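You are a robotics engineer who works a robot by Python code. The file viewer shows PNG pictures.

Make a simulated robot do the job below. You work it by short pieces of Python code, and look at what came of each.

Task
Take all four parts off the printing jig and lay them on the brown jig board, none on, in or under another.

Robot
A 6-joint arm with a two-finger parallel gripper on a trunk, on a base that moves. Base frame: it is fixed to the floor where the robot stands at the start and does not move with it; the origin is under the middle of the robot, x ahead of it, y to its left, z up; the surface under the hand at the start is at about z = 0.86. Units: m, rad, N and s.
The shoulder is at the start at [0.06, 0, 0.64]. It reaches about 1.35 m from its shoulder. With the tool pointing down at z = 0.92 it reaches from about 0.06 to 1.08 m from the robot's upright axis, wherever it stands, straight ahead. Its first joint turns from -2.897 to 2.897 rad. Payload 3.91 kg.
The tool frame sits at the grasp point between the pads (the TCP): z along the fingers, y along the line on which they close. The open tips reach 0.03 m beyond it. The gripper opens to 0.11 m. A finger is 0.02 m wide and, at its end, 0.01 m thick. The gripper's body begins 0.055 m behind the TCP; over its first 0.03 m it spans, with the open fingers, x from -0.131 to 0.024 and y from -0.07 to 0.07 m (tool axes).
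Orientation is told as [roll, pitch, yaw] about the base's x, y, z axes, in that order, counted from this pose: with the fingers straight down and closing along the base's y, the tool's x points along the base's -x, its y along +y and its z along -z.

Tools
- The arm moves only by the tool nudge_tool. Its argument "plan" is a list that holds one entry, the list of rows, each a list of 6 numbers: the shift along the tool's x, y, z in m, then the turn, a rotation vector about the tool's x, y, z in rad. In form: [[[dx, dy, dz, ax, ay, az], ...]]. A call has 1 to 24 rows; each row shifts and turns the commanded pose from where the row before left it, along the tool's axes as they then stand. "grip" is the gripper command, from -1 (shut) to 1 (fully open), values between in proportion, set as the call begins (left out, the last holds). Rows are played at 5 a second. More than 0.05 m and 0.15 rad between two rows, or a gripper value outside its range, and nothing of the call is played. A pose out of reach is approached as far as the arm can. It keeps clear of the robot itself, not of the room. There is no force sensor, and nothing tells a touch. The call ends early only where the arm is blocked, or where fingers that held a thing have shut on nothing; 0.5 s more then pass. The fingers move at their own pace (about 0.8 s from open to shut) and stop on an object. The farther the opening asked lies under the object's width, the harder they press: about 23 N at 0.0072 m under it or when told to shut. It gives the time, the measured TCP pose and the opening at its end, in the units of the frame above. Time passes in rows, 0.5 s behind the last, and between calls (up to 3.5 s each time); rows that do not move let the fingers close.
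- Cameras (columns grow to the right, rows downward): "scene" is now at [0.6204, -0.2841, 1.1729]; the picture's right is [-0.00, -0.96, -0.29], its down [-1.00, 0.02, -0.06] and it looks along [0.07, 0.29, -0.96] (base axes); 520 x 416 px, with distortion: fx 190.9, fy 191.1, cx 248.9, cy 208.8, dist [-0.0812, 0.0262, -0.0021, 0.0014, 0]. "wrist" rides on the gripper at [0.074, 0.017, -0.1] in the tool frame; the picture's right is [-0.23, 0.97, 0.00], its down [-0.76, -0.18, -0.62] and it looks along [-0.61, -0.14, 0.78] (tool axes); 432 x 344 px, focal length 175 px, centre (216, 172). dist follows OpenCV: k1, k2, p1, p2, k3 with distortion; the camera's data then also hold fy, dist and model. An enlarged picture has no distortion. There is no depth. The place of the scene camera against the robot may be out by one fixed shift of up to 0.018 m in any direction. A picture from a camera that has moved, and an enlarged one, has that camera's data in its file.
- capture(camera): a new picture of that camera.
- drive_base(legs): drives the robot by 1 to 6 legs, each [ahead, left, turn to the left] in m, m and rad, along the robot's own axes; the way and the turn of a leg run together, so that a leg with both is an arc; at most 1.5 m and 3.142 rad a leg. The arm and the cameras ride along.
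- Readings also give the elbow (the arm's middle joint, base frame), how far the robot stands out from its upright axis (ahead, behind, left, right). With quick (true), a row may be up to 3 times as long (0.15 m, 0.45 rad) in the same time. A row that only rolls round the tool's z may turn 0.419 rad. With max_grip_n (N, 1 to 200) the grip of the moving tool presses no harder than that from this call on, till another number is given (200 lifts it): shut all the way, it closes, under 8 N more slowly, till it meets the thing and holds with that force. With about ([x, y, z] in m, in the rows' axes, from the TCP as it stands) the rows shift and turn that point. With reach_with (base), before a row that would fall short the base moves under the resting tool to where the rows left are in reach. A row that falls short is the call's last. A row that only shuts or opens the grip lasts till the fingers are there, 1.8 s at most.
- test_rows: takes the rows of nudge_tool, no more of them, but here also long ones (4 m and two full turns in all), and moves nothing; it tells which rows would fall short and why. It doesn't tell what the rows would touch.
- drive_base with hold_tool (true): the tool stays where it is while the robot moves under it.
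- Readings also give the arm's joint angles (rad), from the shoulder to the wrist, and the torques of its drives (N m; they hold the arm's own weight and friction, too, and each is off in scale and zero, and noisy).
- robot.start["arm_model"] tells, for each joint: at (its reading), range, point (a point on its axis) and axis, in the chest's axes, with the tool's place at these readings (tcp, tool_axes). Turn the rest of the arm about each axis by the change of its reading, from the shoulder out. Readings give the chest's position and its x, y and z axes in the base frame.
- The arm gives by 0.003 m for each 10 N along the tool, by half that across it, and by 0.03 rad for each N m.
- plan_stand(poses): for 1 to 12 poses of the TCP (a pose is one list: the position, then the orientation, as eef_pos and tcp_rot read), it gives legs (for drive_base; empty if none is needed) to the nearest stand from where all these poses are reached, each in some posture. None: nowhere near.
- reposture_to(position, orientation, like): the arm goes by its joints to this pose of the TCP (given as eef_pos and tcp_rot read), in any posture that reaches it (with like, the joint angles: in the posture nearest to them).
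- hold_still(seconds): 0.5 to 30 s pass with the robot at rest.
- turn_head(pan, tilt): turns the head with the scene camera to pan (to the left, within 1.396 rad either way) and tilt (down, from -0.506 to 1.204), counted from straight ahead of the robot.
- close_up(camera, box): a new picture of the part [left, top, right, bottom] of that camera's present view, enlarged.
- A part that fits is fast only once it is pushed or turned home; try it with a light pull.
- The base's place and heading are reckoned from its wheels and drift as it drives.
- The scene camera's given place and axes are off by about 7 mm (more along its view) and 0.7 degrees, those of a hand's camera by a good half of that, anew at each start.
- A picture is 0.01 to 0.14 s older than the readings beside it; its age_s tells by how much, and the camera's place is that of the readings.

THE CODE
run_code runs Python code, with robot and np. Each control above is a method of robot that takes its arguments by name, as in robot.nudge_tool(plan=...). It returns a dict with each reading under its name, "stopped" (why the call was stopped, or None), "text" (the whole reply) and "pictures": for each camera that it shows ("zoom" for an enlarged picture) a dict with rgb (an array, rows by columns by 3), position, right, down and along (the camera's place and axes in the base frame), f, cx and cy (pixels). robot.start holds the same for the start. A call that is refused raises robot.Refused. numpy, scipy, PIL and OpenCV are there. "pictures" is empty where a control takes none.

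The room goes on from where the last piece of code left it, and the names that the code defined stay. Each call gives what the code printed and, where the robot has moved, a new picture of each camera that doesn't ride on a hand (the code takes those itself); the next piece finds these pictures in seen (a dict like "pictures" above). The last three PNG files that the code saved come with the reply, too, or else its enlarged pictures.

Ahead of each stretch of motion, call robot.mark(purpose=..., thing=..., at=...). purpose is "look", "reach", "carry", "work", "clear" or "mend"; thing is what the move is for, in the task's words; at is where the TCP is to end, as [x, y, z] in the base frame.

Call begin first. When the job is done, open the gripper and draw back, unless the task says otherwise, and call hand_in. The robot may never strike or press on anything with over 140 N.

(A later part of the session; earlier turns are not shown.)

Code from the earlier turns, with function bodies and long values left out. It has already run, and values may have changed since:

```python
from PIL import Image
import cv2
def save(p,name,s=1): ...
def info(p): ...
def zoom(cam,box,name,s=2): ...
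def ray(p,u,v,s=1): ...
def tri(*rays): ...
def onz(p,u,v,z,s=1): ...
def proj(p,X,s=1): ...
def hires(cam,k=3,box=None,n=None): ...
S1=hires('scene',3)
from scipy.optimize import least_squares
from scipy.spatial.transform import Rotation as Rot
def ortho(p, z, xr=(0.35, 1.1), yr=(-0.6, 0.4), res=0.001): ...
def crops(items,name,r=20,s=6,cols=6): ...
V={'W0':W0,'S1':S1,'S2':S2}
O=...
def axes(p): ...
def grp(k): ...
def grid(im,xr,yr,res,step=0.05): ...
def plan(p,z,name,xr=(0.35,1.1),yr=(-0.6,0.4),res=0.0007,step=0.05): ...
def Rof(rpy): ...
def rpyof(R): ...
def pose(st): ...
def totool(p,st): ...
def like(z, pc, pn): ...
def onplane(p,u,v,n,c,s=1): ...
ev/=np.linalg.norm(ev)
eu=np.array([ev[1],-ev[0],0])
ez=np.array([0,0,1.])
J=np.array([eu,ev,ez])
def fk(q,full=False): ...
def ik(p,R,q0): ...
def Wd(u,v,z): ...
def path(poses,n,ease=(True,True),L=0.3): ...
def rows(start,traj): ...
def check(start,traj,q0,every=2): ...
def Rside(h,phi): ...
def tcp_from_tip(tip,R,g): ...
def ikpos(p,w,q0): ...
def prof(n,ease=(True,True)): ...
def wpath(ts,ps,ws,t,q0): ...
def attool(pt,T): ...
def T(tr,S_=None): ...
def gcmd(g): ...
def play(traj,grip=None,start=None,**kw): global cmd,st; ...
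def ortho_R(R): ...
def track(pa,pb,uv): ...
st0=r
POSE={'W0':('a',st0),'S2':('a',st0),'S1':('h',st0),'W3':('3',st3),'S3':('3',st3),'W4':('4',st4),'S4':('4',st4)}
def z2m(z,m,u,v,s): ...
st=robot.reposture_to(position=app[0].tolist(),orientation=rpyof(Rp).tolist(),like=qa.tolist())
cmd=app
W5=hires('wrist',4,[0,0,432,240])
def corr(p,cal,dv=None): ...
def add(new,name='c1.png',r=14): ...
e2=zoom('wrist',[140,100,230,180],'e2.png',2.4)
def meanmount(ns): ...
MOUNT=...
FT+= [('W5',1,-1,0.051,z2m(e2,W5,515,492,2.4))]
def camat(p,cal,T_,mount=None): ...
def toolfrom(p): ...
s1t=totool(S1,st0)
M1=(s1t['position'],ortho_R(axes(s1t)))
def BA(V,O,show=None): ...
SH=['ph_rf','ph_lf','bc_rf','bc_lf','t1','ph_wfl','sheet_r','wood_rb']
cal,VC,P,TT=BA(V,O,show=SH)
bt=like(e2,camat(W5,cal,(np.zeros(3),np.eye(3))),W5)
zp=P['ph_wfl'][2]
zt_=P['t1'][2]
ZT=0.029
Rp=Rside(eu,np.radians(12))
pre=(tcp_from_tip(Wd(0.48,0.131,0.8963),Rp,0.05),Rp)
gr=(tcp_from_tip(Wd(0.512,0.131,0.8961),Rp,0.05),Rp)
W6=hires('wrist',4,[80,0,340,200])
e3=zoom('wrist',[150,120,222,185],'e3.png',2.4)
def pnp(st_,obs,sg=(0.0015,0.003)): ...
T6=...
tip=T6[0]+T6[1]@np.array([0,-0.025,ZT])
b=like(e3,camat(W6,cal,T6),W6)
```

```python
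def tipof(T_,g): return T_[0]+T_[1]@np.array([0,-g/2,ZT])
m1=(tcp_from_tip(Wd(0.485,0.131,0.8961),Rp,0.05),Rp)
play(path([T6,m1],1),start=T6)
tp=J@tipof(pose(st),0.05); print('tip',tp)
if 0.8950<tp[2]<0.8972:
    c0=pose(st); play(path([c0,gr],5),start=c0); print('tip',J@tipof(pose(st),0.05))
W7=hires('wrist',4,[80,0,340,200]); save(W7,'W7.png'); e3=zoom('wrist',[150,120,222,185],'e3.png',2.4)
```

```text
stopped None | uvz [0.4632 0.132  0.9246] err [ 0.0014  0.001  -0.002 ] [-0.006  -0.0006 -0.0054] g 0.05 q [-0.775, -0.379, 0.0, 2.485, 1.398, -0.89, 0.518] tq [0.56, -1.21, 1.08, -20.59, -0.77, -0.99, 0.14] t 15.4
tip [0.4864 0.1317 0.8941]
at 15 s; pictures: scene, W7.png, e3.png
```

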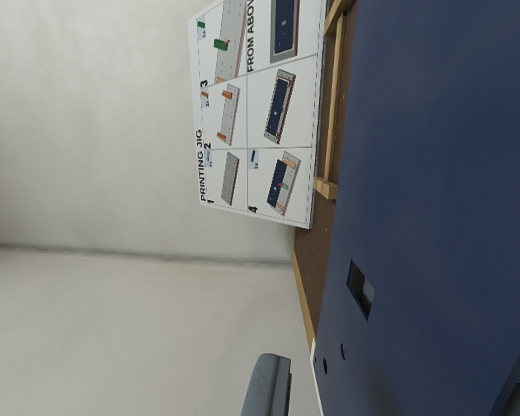

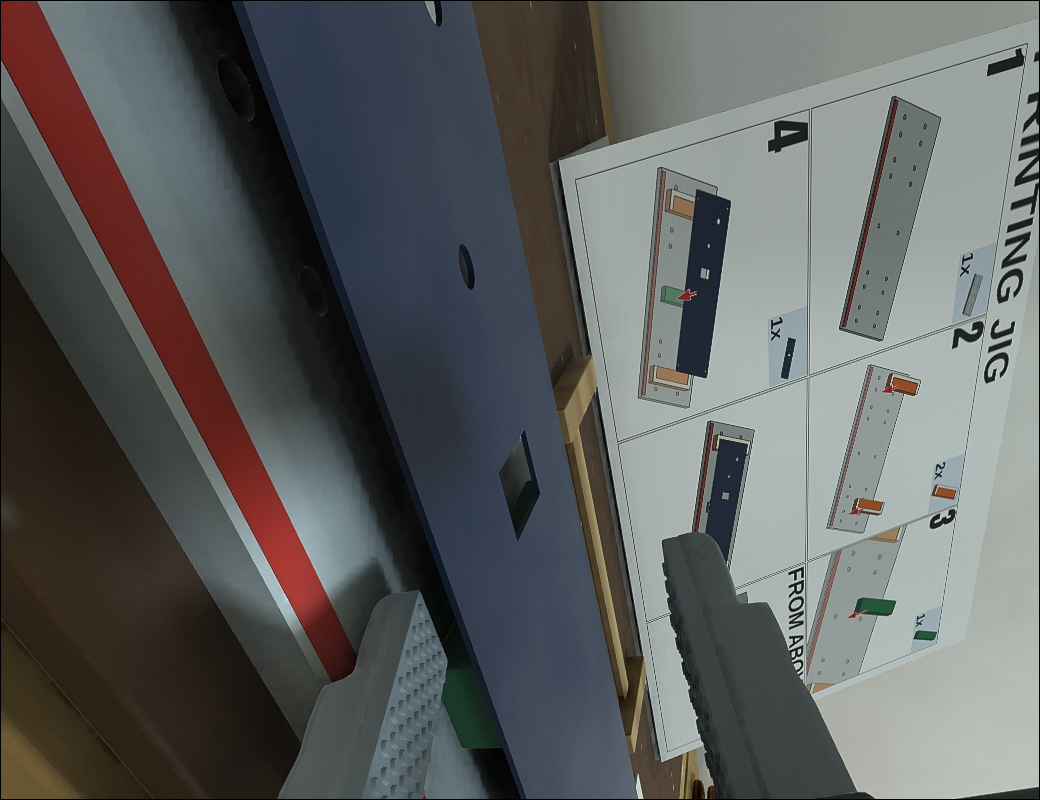

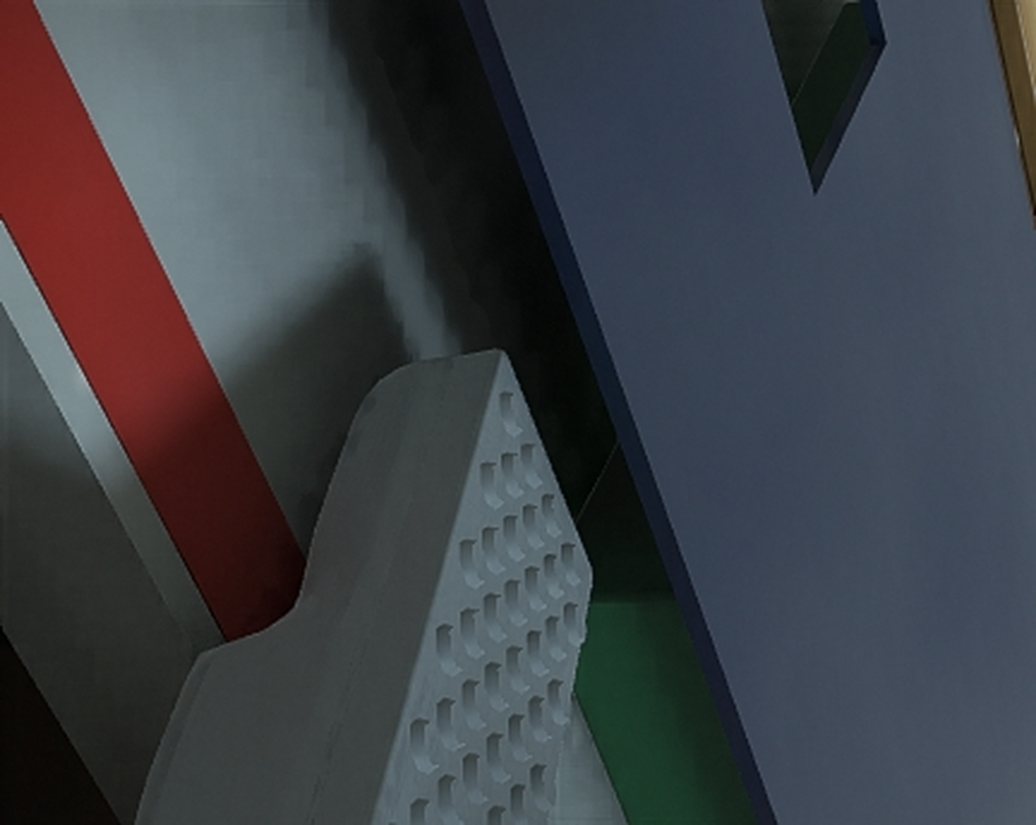

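```python
ob=[('ph_wbl',(518,422)),('ph_wbr',(535,486)),('ph_wfr',(512,530)),('ph_wfl',(492,463)),('ph_h2',(460,261.5)),('sheet_l',(557,164)),('sheet_r',(664,760))]
T7=pnp(st,[(W7,k,track(W6,W7,uv)) for k,uv in ob]); print('tip',J@tipof(T7,0.05))
rw=rows(T6,[m1])[0]; cmd=(pre[0]+pre[1]@rw[:3],pre[1]@Rot.from_rotvec(rw[3:]).as_matrix()); print('cmd tip',J@tipof(cmd,0.05),J@Rot.from_matrix(cmd[1]@Rp.T).as_rotvec(),'true',J@Rot.from_matrix(T7[1]@Rp.T).as_rotvec(),'before',J@Rot.from_matrix(T6[1]@Rp.T).as_rotvec())
print(st['text'])
```

```text
pnp d [-0.0011 -0.0007  0.0006] [0.0026 0.0012 0.0001] res [ 1.  -0.1 -0.1 -0.7 -0.6 -0.2  0.4  0.7 -0.3  0.2 -0.1 -0.3 -0.2  0.5]
tip [0.4852 0.131  0.8947]
cmd tip [0.4853 0.1322 0.8943] [-0.0041 -0.0074 -0.0019] true [-0.0034  0.0006 -0.0053] before [0.0041 0.0074 0.0019]
clock: 15.4
eef_pos: [0.4751, 0.079, 0.9246]
tcp_rot: [1.362, -0.006, -1.689]
grip_width: 0.05
joint angles: [-0.775, -0.379, 0.0, 2.485, 1.398, -0.89, 0.518]
joint torques: [0.56, -1.21, 1.08, -20.59, -0.77, -0.99, 0.14]
elbow: [-0.0791, -0.2445, 1.207]
joints allow a turn about the tool's z of: [2.443, -3.491]
robot x, y, heading: [-0.0135, -0.1127, 0.003]
stands out: [0.525, 0.305, 0.312, 0.305]
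chest position: [0.0495, -0.1198, 0.6388]
chest axes: [[1.0, 0.0034, -0.0013], [-0.0034, 1.0, -0.0003], [0.0013, 0.0003, 1.0]]
head pan, tilt: [0.302, 0.298]
at 15 s; pictures: none, as the robot has not moved
```

```python
gr=(tcp_from_tip(Wd(0.512,0.132,0.8955),Rp,0.05),Rp)
play(path([cmd,(tcp_from_tip(Wd(0.492,0.132,0.8952),Rp,0.05),Rp),gr],6)); print('tip',J@tipof(pose(st),0.05))
W8=hires('wrist',4,[80,0,340,200]); save(W8,'W8.png'); e3=zoom('wrist',[150,120,222,185],'e3.png',2.4)
```

```text
stopped None | uvz [0.4873 0.1318 0.9255] err [-0.0016 -0.0002 -0.0005] [0.001  0.0014 0.0036] g 0.0506 q [-0.71, -0.349, 0.0, 2.463, 1.344, -0.827, 0.552] tq [1.59, -2.95, 0.28, -24.07, -1.29, -1.47, 0.03] t 16.9
tip [0.5104 0.1319 0.895 ]
at 17 s; pictures: scene, W8.png, e3.png
```

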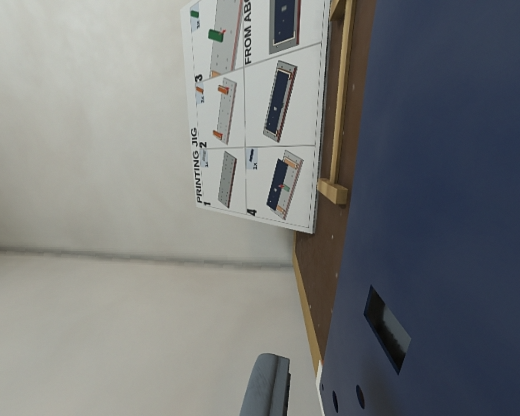

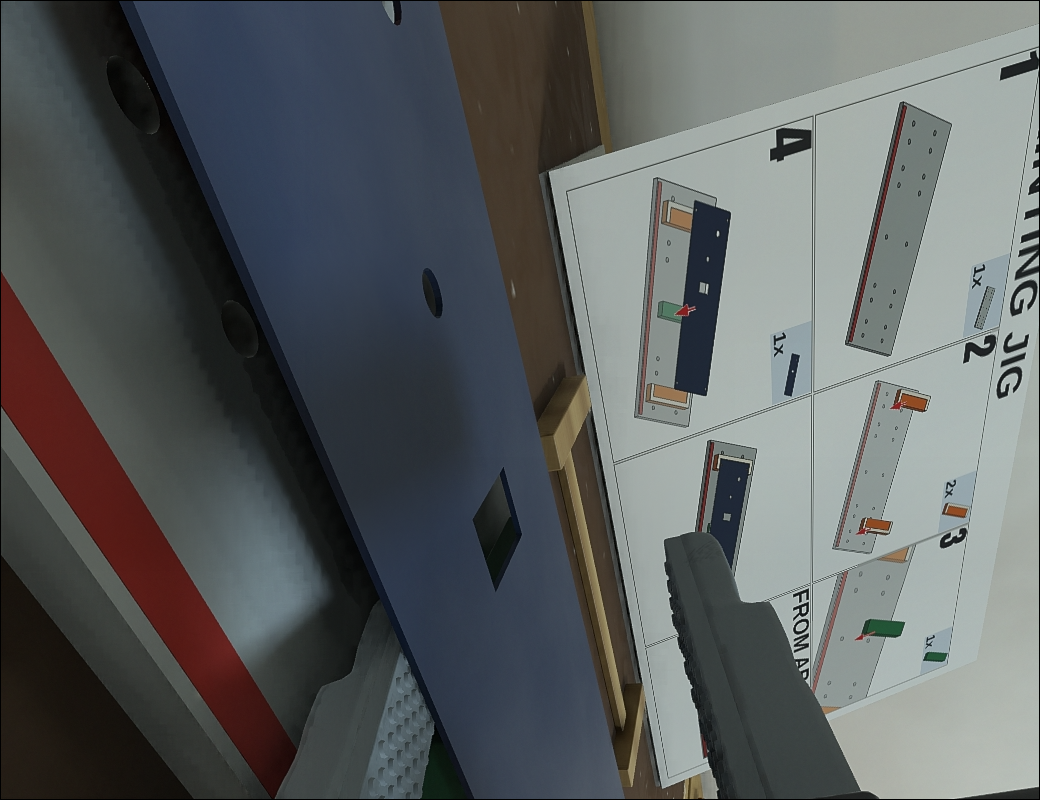

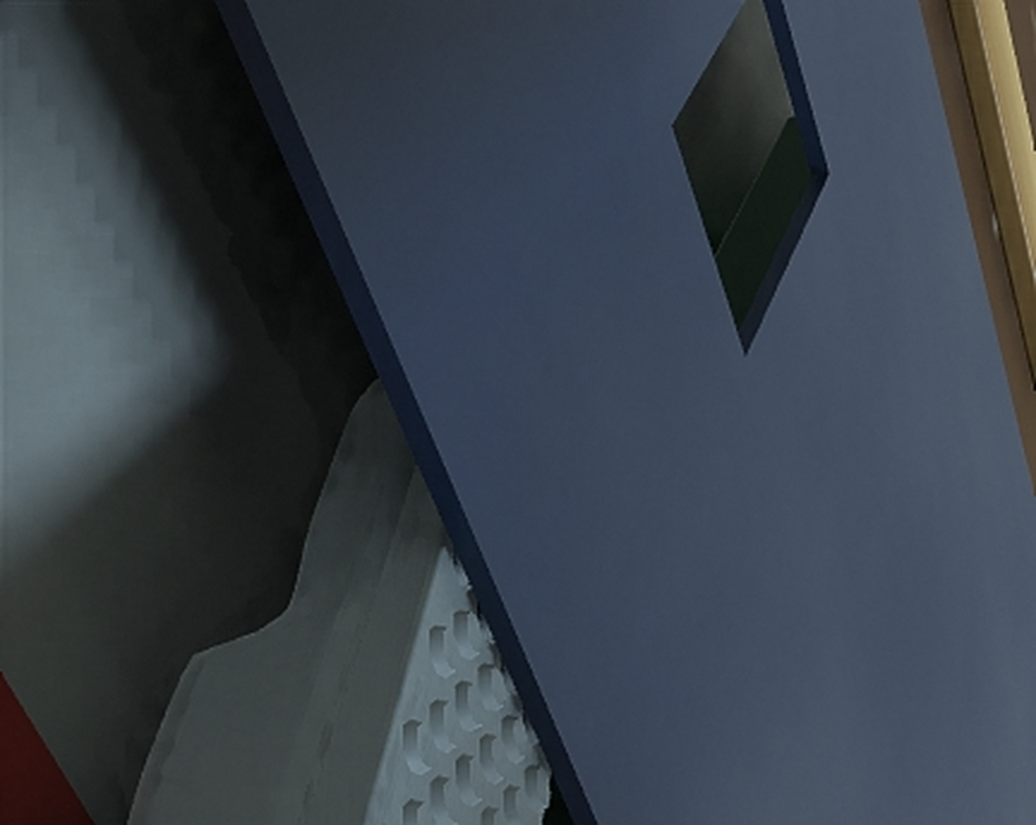

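```python
play([cmd],grip=-1)
w=robot.capture(camera='wrist')['pictures']['wrist']; save(w,'w.png',2)
if st['grip_width']<0.004:
    robot.mark(purpose="carry",thing="blue panel",at=Wd(0.75,-0.33,0.945).tolist())
    up=(cmd[0]+Wd(-0.006,-0.003,0.05),Rp)
    play(path([cmd,up],5))
st9=st; W9=hires('wrist',4,[0,0,432,240]); save(W9,'W9.png'); S9=hires('scene',3); save(S9,'S9.png')
```

```text
stopped None | uvz [0.4863 0.1317 0.9251] err [-0.0026 -0.0003 -0.0009] [0.002  0.0124 0.0026] g 0.0016 q [-0.712, -0.351, 0.0, 2.461, 1.361, -0.824, 0.538] tq [2.12, -4.31, 1.05, -25.43, -1.78, -1.54, 0.12] t 17.7
stopped None | uvz [0.4818 0.1284 0.9761] err [-0.001  -0.0006  0.0001] [0.003  0.0074 0.0026] g 0.0016 q [-0.721, -0.403, 0.0, 2.398, 1.468, -0.815, 0.384] tq [0.5, -3.44, -0.17, -25.48, -2.0, -1.34, -0.09] t 19.2
at 19 s; pictures: scene, w.png, W9.png, S9.png
```

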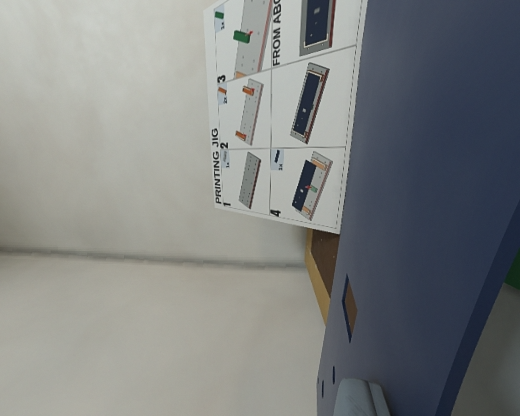

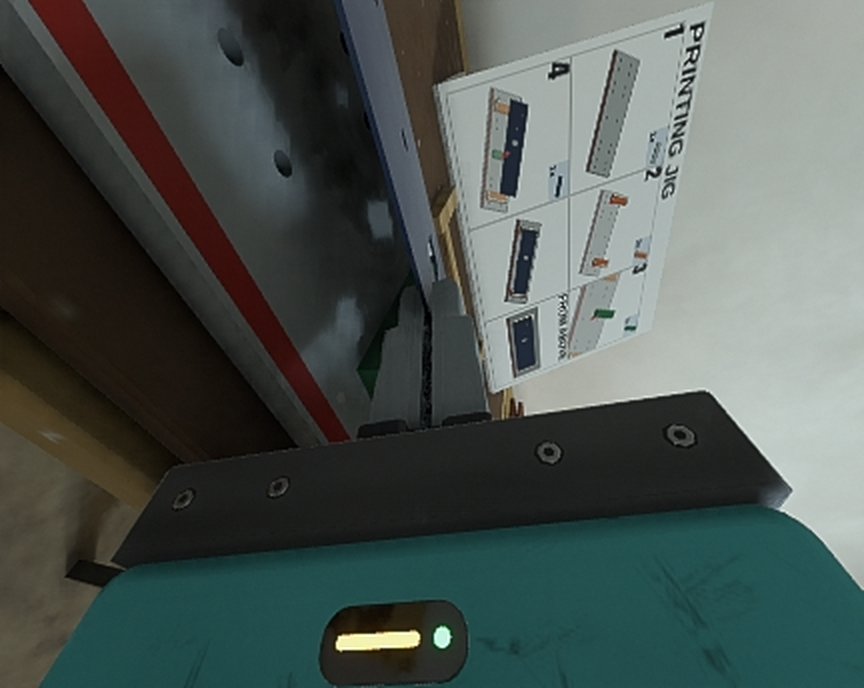

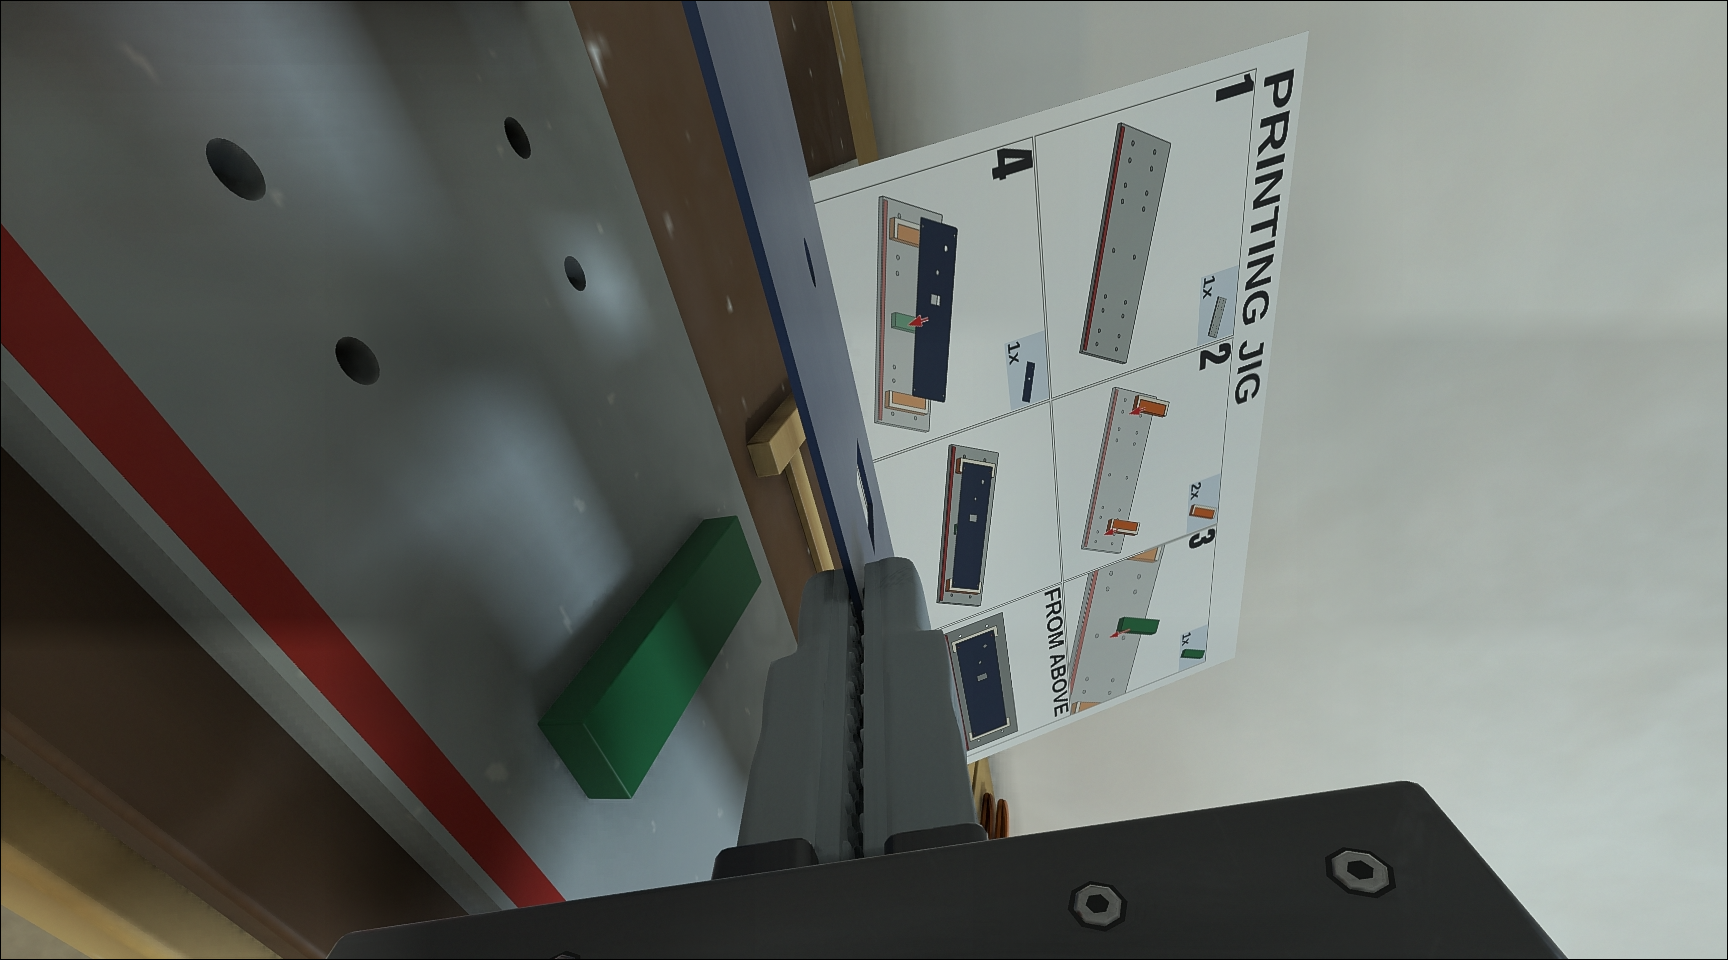

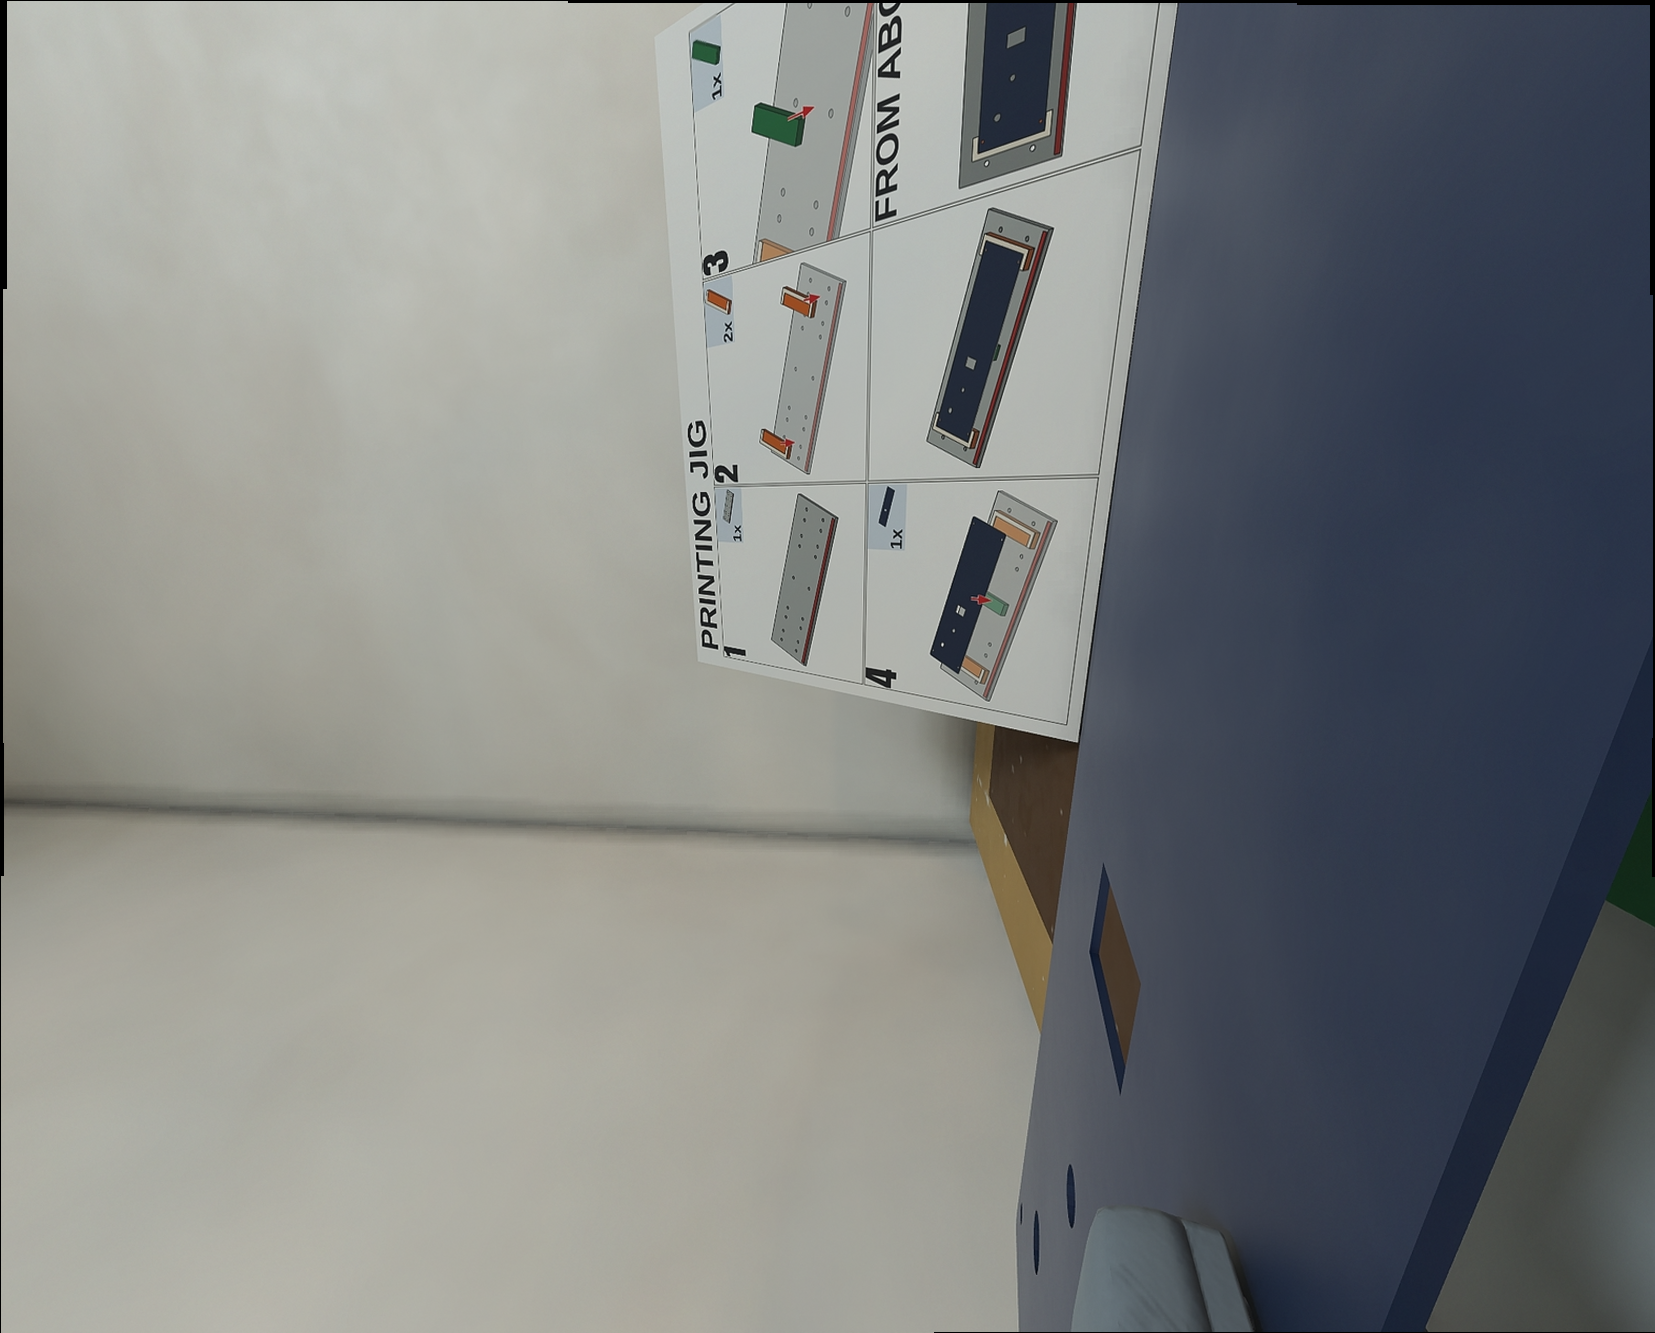

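```python
pc=(P['ph_rf']+P['ph_rb']+P['ph_lf']+P['ph_lb'])/4; print(J@pc)
PM={k:J@(P[k]-pc) for k in P if k.startswith('ph')}
PC=np.array([[-0.0572,0.1795,-0.0016],[0.0572,0.1795,-0.0016],[0.0572,-0.1795,-0.0016],[-0.0572,-0.1795,-0.0016]])
def panelfit(T_,obs,G0):
    def mk(x): return (G0[0]+x[:3],Rot.from_rotvec(x[3:]).as_matrix()@G0[1])
    def f(x):
        g,Rg=mk(x); return np.r_[np.ravel([proj(camat(p,cal,T_),T_[0]+T_[1]@(g+Rg@PM[k]))-uv for p,k,uv in obs]),x/0.05]
    s=least_squares(f,np.zeros(6),x_scale=0.001,loss='soft_l1'); print(s.x,s.fun[:-6].round(1)); return mk(s.x)
G0=(np.array([-0.031,0.0008,0.063]),np.array([[0,1,0],[0,0,1],[1,0,0.]]))
obs9=[(S9,'ph_wbr',(1103.5,863)),(S9,'ph_wbl',(1089.5,952)),(S9,'ph_wfl',(1120,1095)),(S9,'ph_wfr',(1141,985)),(S9,'ph_h2',(1071,1196)),(S9,'ph_h1',(1036.5,1242)),(S9,'ph_lb',(1021,1213)),(W9,'ph_h2',(810,262)),(W9,'ph_wbl',(858,439)),(W9,'ph_wbr',(874,507)),(W9,'ph_wfr',(874,553))]
G=panelfit(pose(st),obs9,G0); CT=G[0]+PC@G[1].T; print(CT)
edge=np.vstack([np.linspace(CT[i],CT[(i+1)%4],15) for i in range(4)])
def clear(T_):
    X=(T_[0]+edge@T_[1].T)@J.T
    du=np.maximum(0,(0.784+(X[:,2]-0.877)*0.577-X[:,0])*0.866); dv_=np.maximum(0,-0.224-X[:,1])
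    return np.hypot(du,dv_).min(),X[:,2].min()
q9=np.array(st['joint angles'])
def hd(a): return np.cos(np.radians(a))*eu+np.sin(np.radians(a))*ev
for B in [(Wd(0.55,-0.30,1.0),Rside(hd(35),np.radians(14))),(Wd(0.55,-0.36,1.0),Rside(hd(45),np.radians(14))),(Wd(0.52,-0.26,1.0),Rside(hd(25),np.radians(14))),(Wd(0.52,-0.33,1.0),Rside(hd(30),np.radians(14)))]:
    qb,e=ik(*B,[.5,-.2,0,2.1,1.4,1,0]); print(J@B[0],qb.round(2))
    for t in np.linspace(0,1,9):
        T_=fk(q9+(qb-q9)*t); print('  ',(J@T_[0]).round(3),(J@T_[1][:,1]).round(2),np.round(clear(T_),3))
```

```text
[0.5449 0.1004 0.9001]
[0.002  0.0001 0.01   0.0046 0.0311 0.0025] [-0.1 -0.7  0.4 -0.1  0.7  0.4  0.1  0.1 -0.2 -0.  -0.1 -0.4  0.5  0.2  1.1  0.  -0.  -1.5 -0.  -2.7  1.5  1.1]
[[ 0.1486  0.      0.0103]
 [ 0.1522 -0.0005  0.1246]
 [-0.2067 -0.0014  0.1358]
 [-0.2102 -0.0009  0.0214]]
[ 0.55 -0.3   1.  ] [ 0.86 -0.21  0.    2.2   1.43  1.28 -0.37]
   [0.481 0.129 0.977] [ 0.21 -0.    0.98] [0.182 0.946]
   [0.531 0.101 0.964] [0.3  0.05 0.95] [0.121 0.922]
   [0.572 0.062 0.955] [0.36 0.09 0.93] [0.067 0.904]
   [0.603 0.014 0.951] [0.39 0.12 0.91] [0.024 0.895]
   [ 0.623 -0.042  0.951] [0.4  0.14 0.91] [0.    0.894]
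   [ 0.628 -0.103  0.956] [0.39 0.15 0.91] [0.    0.896]
   [ 0.618 -0.169  0.967] [0.35 0.15 0.92] [0.016 0.909]
   [ 0.593 -0.235  0.981] [0.29 0.15 0.95] [0.066 0.932]
   [ 0.55 -0.3   1.  ] [0.2  0.14 0.97] [0.136 0.966]
[ 0.55 -0.36  1.  ] [ 0.95 -0.07  0.    2.07  1.33  1.52 -0.43]
   [0.481 0.129 0.977] [ 0.21 -0.    0.98] [0.182 0.946]
   [0.54  0.107 0.966] [0.3  0.06 0.95] [0.111 0.922]
   [0.591 0.07  0.957] [0.36 0.12 0.93] [0.046 0.903]
   [0.63  0.018 0.953] [0.39 0.16 0.91] [0.    0.893]
   [ 0.654 -0.045  0.952] [0.4  0.19 0.9 ] [0.    0.893]
   [ 0.66  -0.119  0.957] [0.38 0.21 0.9 ] [0.    0.897]
   [ 0.646 -0.198  0.967] [0.34 0.21 0.92] [0.    0.908]
   [ 0.609 -0.28   0.981] [0.27 0.2  0.94] [0.065 0.931]
   [ 0.55 -0.36  1.  ] [0.17 0.17 0.97] [0.158 0.966]
[ 0.52 -0.26  1.  ] [ 0.81 -0.36  0.    2.31  1.49  1.07 -0.31]
   [0.481 0.129 0.977] [ 0.21 -0.    0.98] [0.182 0.946]
   [0.522 0.093 0.965] [0.29 0.03 0.96] [0.132 0.925]
   [0.554 0.051 0.956] [0.35 0.06 0.94] [0.09  0.909]
   [0.576 0.003 0.952] [0.38 0.07 0.92] [0.058 0.901]
   [ 0.588 -0.049  0.953] [0.39 0.08 0.92] [0.037 0.897]
   [ 0.589 -0.103  0.959] [0.38 0.09 0.92] [0.041 0.9  ]
   [ 0.578 -0.157  0.969] [0.35 0.09 0.93] [0.062 0.913]
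   [ 0.555 -0.21   0.983] [0.29 0.1  0.95] [0.101 0.935]
   [ 0.52 -0.26  1.  ] [0.22 0.1  0.97] [0.154 0.966]
[ 0.52 -0.33  1.  ] [ 0.95 -0.24  0.    2.22  1.43  1.28 -0.37]
   [0.481 0.129 0.977] [ 0.21 -0.    0.98] [0.182 0.946]
   [0.531 0.095 0.964] [0.3  0.04 0.95] [0.122 0.922]
   [0.572 0.05  0.955] [0.36 0.08 0.93] [0.07  0.904]
   [ 0.602 -0.005  0.95 ] [0.39 0.1  0.91] [0.03  0.895]
   [ 0.617 -0.066  0.951] [0.41 0.12 0.91] [0.011 0.894]
   [ 0.618 -0.133  0.956] [0.39 0.12 0.91] [0.019 0.896]
   [ 0.602 -0.201  0.966] [0.36 0.13 0.93] [0.049 0.909]
   [ 0.57  -0.268  0.981] [0.3  0.12 0.95] [0.106 0.932]
   [ 0.52 -0.33  1.  ] [0.21 0.12 0.97] [0.179 0.966]
at 19 s; pictures: none, as the robot has not moved
```

```python
S10=hires('scene',3,[300,250,520,416]); save(S10,'S10.png')
def shiftuv(pa,pb,uv): return (uv[0]-pa['cx']+pb['cx'],uv[1]-pa['cy']+pb['cy'])
def track2(pa,pb,uv,r=15,w=25):
    ga=cv2.cvtColor(pa['rgb'],cv2.COLOR_RGB2GRAY); gb=cv2.cvtColor(pb['rgb'],cv2.COLOR_RGB2GRAY); u2=shiftuv(pa,pb,uv)
    t=cv2.getRectSubPix(ga,(2*r+1,)*2,tuple(map(float,uv))).astype(np.float32); s_=cv2.getRectSubPix(gb,(2*(r+w)+1,)*2,tuple(map(float,u2))).astype(np.float32)
    m=cv2.matchTemplate(s_,t,cv2.TM_CCOEFF_NORMED); m=cv2.resize(m,None,fx=9,fy=9,interpolation=cv2.INTER_CUBIC); j=np.unravel_index(m.argmax(),m.shape)
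    return (u2[0]+(j[1]-4)/9-w,u2[1]+(j[0]-4)/9-w)
for p,k,uv in obs9[:7]: print(k,np.array(track2(S9,S10,uv))-shiftuv(S9,S10,uv))
I0=(np.zeros(3),np.eye(3))
G8=panelfit(I0,[(W8,'ph_wbl',(503,467)),(W8,'ph_wbr',(522,535)),(W8,'ph_wfr',(496,592)),(W8,'ph_wfl',(473,520)),(W8,'ph_h2',(432,292.5))],(Rp.T@(pc-gr[0]),Rp.T@J.T))
w.update(cam='wrist'); wz=cv2.resize(w['rgb'][:240],None,fx=4,fy=4,interpolation=cv2.INTER_CUBIC)
Image.fromarray(np.hstack([wz[:700,600:1000],W9['rgb'][:700,600:1000]])).resize((1200,1050)).save('cmp.png')
```

```text
ph_wbr [-0.1111  0.2222]
ph_wbl [-0.1111  0.    ]
ph_wfl [-0.1111  0.    ]
ph_wfr [-0.1111  0.2222]
ph_h2 [0.     0.4444]
ph_h1 [ 0.     -0.4444]
ph_lb [ 0.     -0.2222]
[ 0.0012  0.0015  0.001   0.0147  0.0028 -0.0019] [ 0.1  0.2  0.   0.1 -0.1 -0.6  0.1  0.5 -0.1 -0.2]
at 19 s; pictures: S10.png, cmp.png
```

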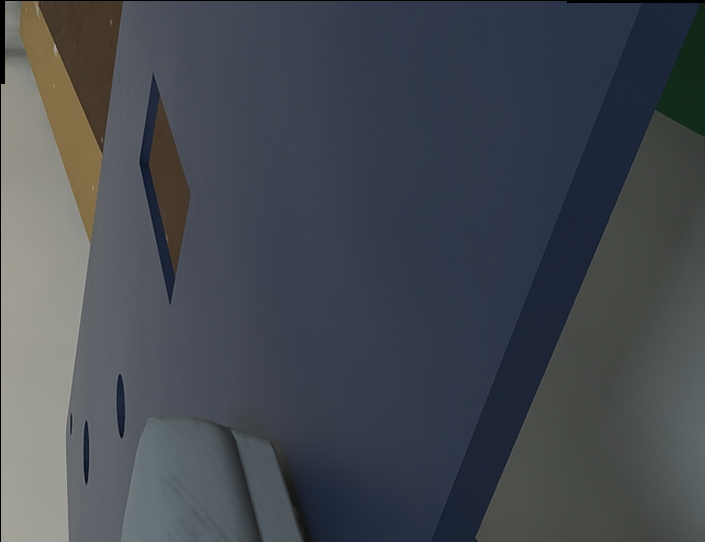

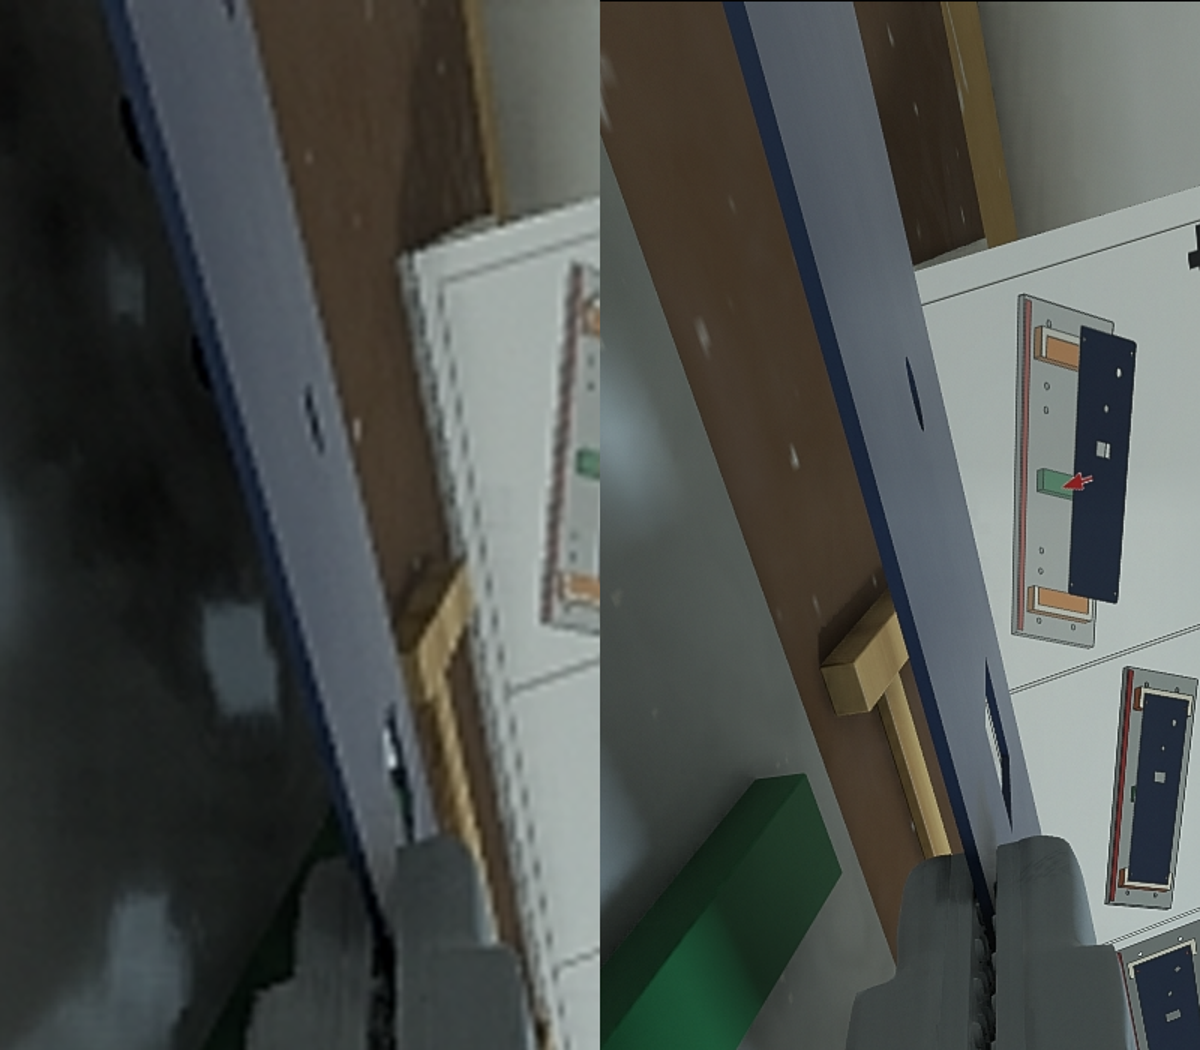

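```python
st=robot.hold_still(seconds=0.5); print(st['text'])
S11=hires('scene',3,[300,250,520,416]); save(S11,'S10.png')
for p,k,uv in obs9[:7]: print(k,np.array(track2(S9,S11,uv))-shiftuv(S9,S11,uv))
f1=zoom('wrist',[180,120,252,177],'f1.png',2.4); f2=zoom('scene',[330,340,440,416],'f2.png')
```

```text
clock: 19.7
eef_pos: [0.4932, 0.0734, 0.976]
tcp_rot: [1.354, 0.003, -1.681]
grip_width: 0.0016
joint angles: [-0.721, -0.403, 0.0, 2.398, 1.468, -0.813, 0.384]
joint torques: [0.85, -2.7, 1.05, -25.52, -1.87, -1.42, 0.03]
elbow: [-0.0934, -0.2476, 1.2027]
robot x, y, heading: [-0.0135, -0.1127, 0.003]
stands out: [0.539, 0.305, 0.306, 0.305]
chest position: [0.0495, -0.1199, 0.6388]
chest axes: [[1.0, 0.0034, -0.0013], [-0.0034, 1.0, -0.0001], [0.0013, 0.0001, 1.0]]
head pan, tilt: [0.302, 0.298]
ph_wbr [0.4444 0.4444]
ph_wbl [0.4444 0.3333]
ph_wfl [0.3333 0.3333]
ph_wfr [0.3333 0.3333]
ph_h2 [0.4444 0.1111]
ph_h1 [0.5556 0.4444]
ph_lb [0.5556 0.3333]
at 20 s; pictures: scene, S10.png, f1.png, f2.png
```

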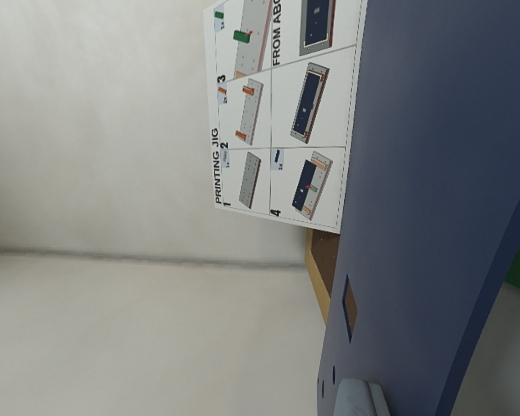

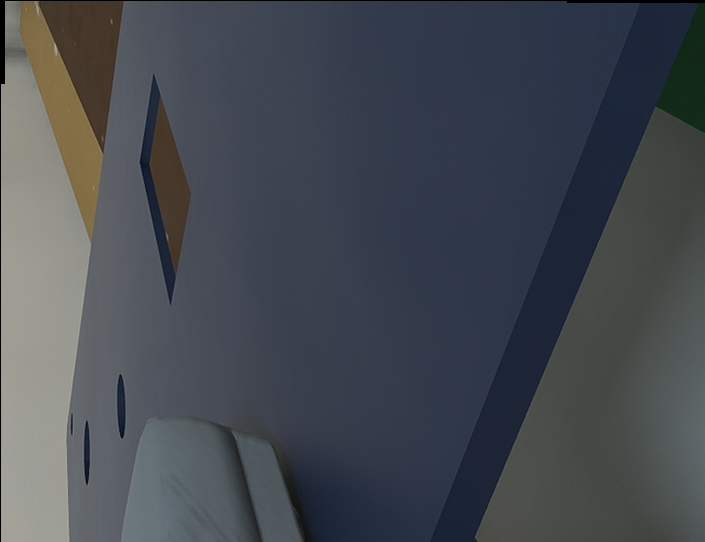

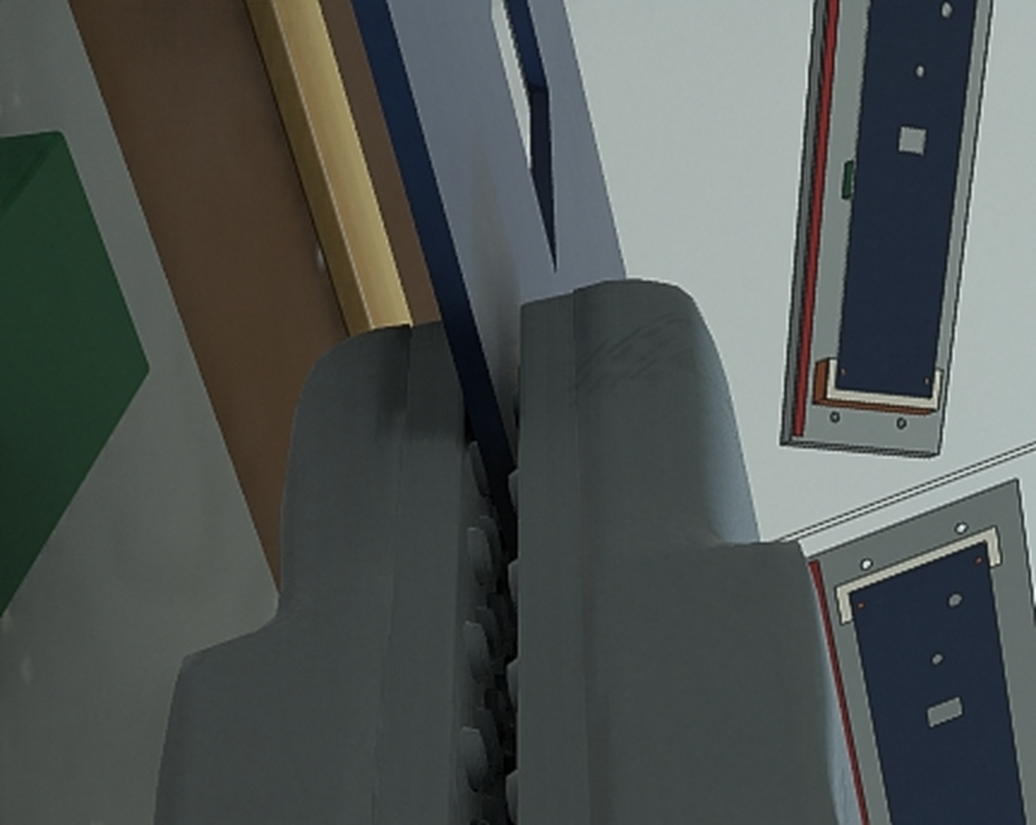

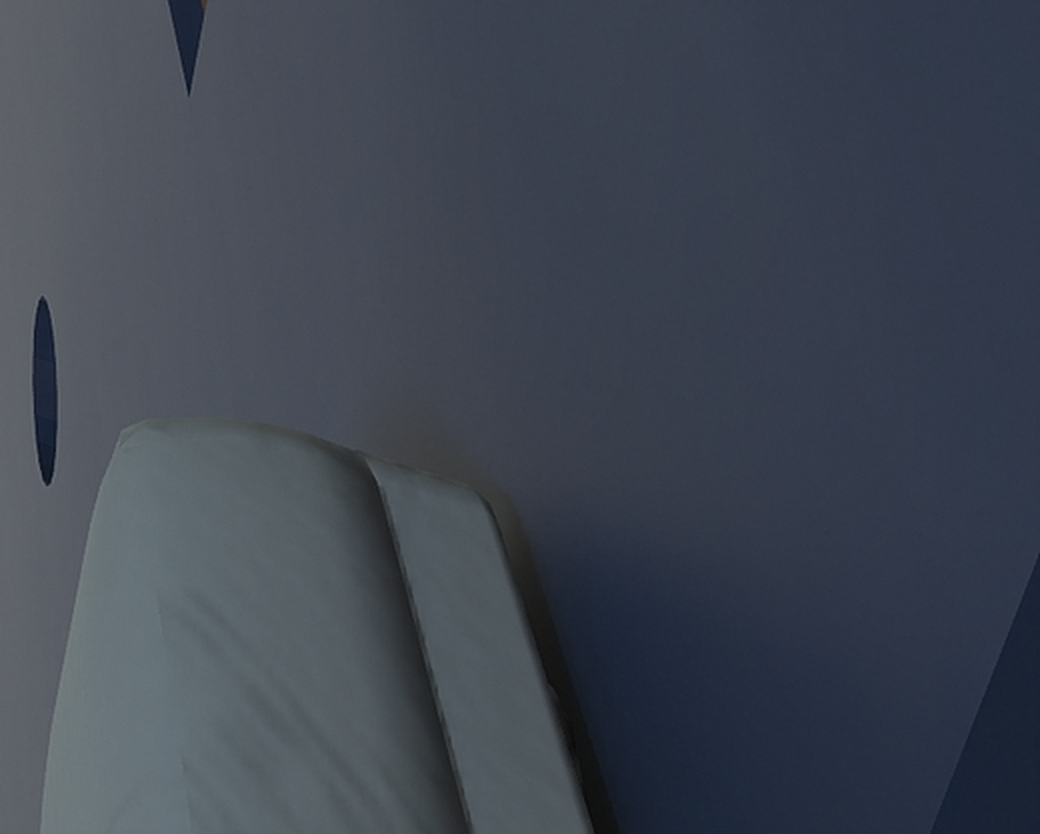

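```python
def overlay(p,T_,G_,name,s=3,col=(255,0,0),im=None):
    q=camat(p,cal,T_)
    if im is None: im=cv2.resize(p['rgb'],None,fx=s,fy=s,interpolation=cv2.INTER_CUBIC).copy()
    for dz in (0,0.0016):
        C=G_[0]+(PC+[0,0,dz])@G_[1].T
        for X in np.vstack([np.linspace(C[i],C[(i+1)%4],80) for i in range(4)]+[[G_[0]+G_[1]@v for v in PM.values()]]):
            Xw=T_[0]+T_[1]@X
            if (Xw-q['position'])@q['along']>0.01: cv2.circle(im,tuple(int(round(x)) for x in proj(q,Xw,s)),1,col,-1)
    Image.fromarray(im).save(name); return im
im=overlay(w,I0,G0,'ov.png',5); im=overlay(w,I0,G,'ov.png',5,(0,255,0),im); Image.fromarray(im[:900,700:1300]).save('ov.png')
def tool_for_panel(far_mid,h,phi):
    # panel tilted by phi, far bottom edge level with its middle at far_mid
    a_=np.cos(phi)*h-np.sin(phi)*ez; n_=np.sin(phi)*h+np.cos(phi)*ez; Rw=np.array([a_,np.cross(n_,a_),n_]).T
    c_=far_mid-Rw@np.array([0.0572,0,-0.0016]); R=Rw@G[1].T; return (c_-R@G[0],R)
A=(Wd(0.465,0.07,1.025),Rside(eu,np.radians(4)))
B=(Wd(0.52,-0.30,1.04),Rside(hd(28),np.radians(4)))
C=tool_for_panel(Wd(0.775,-0.25,zt_+0.045),ev,np.radians(17))
D=tool_for_panel(Wd(0.78,-0.238,zt_+0.001),ev,np.radians(28))
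qq=q9
for nm,T_,q0 in [('A',A,q9),('B',B,[.8,-.3,0,2.2,1.5,1,0]),('C',C,[.7,.4,0,1.4,1.2,1.8,-.4]),('D',D,[.7,.4,0,1.4,1.,1.8,-.4])]:
    qb,e=ik(*T_,q0); print(nm,J@T_[0],qb.round(2))
    for t in np.linspace(0,1,7)[1:]:
        p_,R_,pts=fk(qq+(qb-qq)*t,True); print('  ',(J@p_).round(3),(J@R_[:,1]).round(2),np.round(clear((p_,R_)),3),'rail z',(p_+R_@[0,-.06,-.055])[2].round(3),'wrist',(J@pts[5]).round(2))
    qq=qb
```

```text
A [0.465 0.07  1.025] [-0.63 -0.53  0.    2.44  1.32 -0.77  0.41]
   [0.479 0.119 0.985] [ 0.19 -0.    0.98] [0.189 0.957] rail z 0.937 wrist [0.28 0.12 1.02]
   [0.477 0.109 0.994] [ 0.17 -0.    0.99] [0.196 0.969] rail z 0.944 wrist [0.27 0.11 1.03]
   [0.475 0.099 1.002] [ 0.14 -0.    0.99] [0.203 0.98 ] rail z 0.95 wrist [0.27 0.1  1.03]
   [0.472 0.089 1.01 ] [ 0.12 -0.    0.99] [0.211 0.992] rail z 0.957 wrist [0.27 0.09 1.03]
   [0.469 0.08  1.017] [ 0.09 -0.    1.  ] [0.219 1.003] rail z 0.963 wrist [0.26 0.08 1.04]
   [0.465 0.07  1.025] [ 0.07 -0.    1.  ] [0.228 1.014] rail z 0.969 wrist [0.26 0.07 1.04]
B [ 0.52 -0.3   1.04] [ 0.91 -0.29  0.    2.26  1.62  1.28 -0.39]
   [0.518 0.034 0.997] [0.22 0.06 0.97] [0.154 0.961] rail z 0.952 wrist [0.32 0.02 1.04]
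   [ 0.556 -0.016  0.98 ] [0.32 0.09 0.94] [0.093 0.932] rail z 0.941 wrist [ 0.36 -0.04  1.05]
   [ 0.579 -0.076  0.975] [0.36 0.08 0.93] [0.056 0.923] rail z 0.94 wrist [ 0.39 -0.12  1.05]
   [ 0.583 -0.145  0.985] [0.33 0.07 0.94] [0.06  0.929] rail z 0.947 wrist [ 0.4  -0.21  1.05]
   [ 0.565 -0.221  1.008] [0.23 0.04 0.97] [0.106 0.965] rail z 0.962 wrist [ 0.38 -0.31  1.05]
   [ 0.52 -0.3   1.04] [0.06 0.03 1.  ] [0.192 1.029] rail z 0.984 wrist [ 0.34 -0.4   1.05]
C [ 0.7437 -0.3735  0.9557] [ 0.71  0.42  0.    1.5   1.07  1.96 -0.55]
   [ 0.561 -0.311  1.046] [0.06 0.1  0.99] [0.154 1.026] rail z 0.993 wrist [ 0.4  -0.44  1.07]
   [ 0.601 -0.322  1.044] [0.05 0.16 0.99] [0.115 1.014] rail z 0.993 wrist [ 0.46 -0.47  1.07]
   [ 0.639 -0.334  1.032] [0.04 0.21 0.98] [0.078 0.996] rail z 0.984 wrist [ 0.53 -0.5   1.07]
   [ 0.676 -0.347  1.013] [0.02 0.24 0.97] [0.048 0.973] rail z 0.968 wrist [ 0.6  -0.53  1.06]
   [ 0.711 -0.36   0.987] [0.01 0.27 0.96] [0.031 0.947] rail z 0.944 wrist [ 0.67 -0.55  1.04]
   [ 0.744 -0.374  0.956] [-0.    0.29  0.96] [0.026 0.918] rail z 0.914 wrist [ 0.74 -0.57  1.01]
D [ 0.7487 -0.352   0.9346] [ 0.67  0.39  0.    1.52  0.92  1.83 -0.58]
   [ 0.745 -0.369  0.952] [-0.    0.32  0.95] [0.023 0.91 ] rail z 0.913 wrist [ 0.74 -0.56  1.02]
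   [ 0.746 -0.366  0.949] [0.   0.35 0.94] [0.021 0.902] rail z 0.911 wrist [ 0.74 -0.56  1.02]
   [ 0.747 -0.362  0.945] [0.   0.38 0.93] [0.019 0.895] rail z 0.91 wrist [ 0.74 -0.55  1.02]
   [ 0.747 -0.358  0.941] [0.   0.41 0.91] [0.017 0.888] rail z 0.909 wrist [ 0.74 -0.55  1.02]
   [ 0.748 -0.355  0.938] [-0.    0.44  0.9 ] [0.015 0.88 ] rail z 0.908 wrist [ 0.74 -0.54  1.03]
   [ 0.749 -0.352  0.935] [-0.    0.47  0.89] [0.014 0.874] rail z 0.907 wrist [ 0.74 -0.53  1.03]
at 20 s; pictures: ov.png
```

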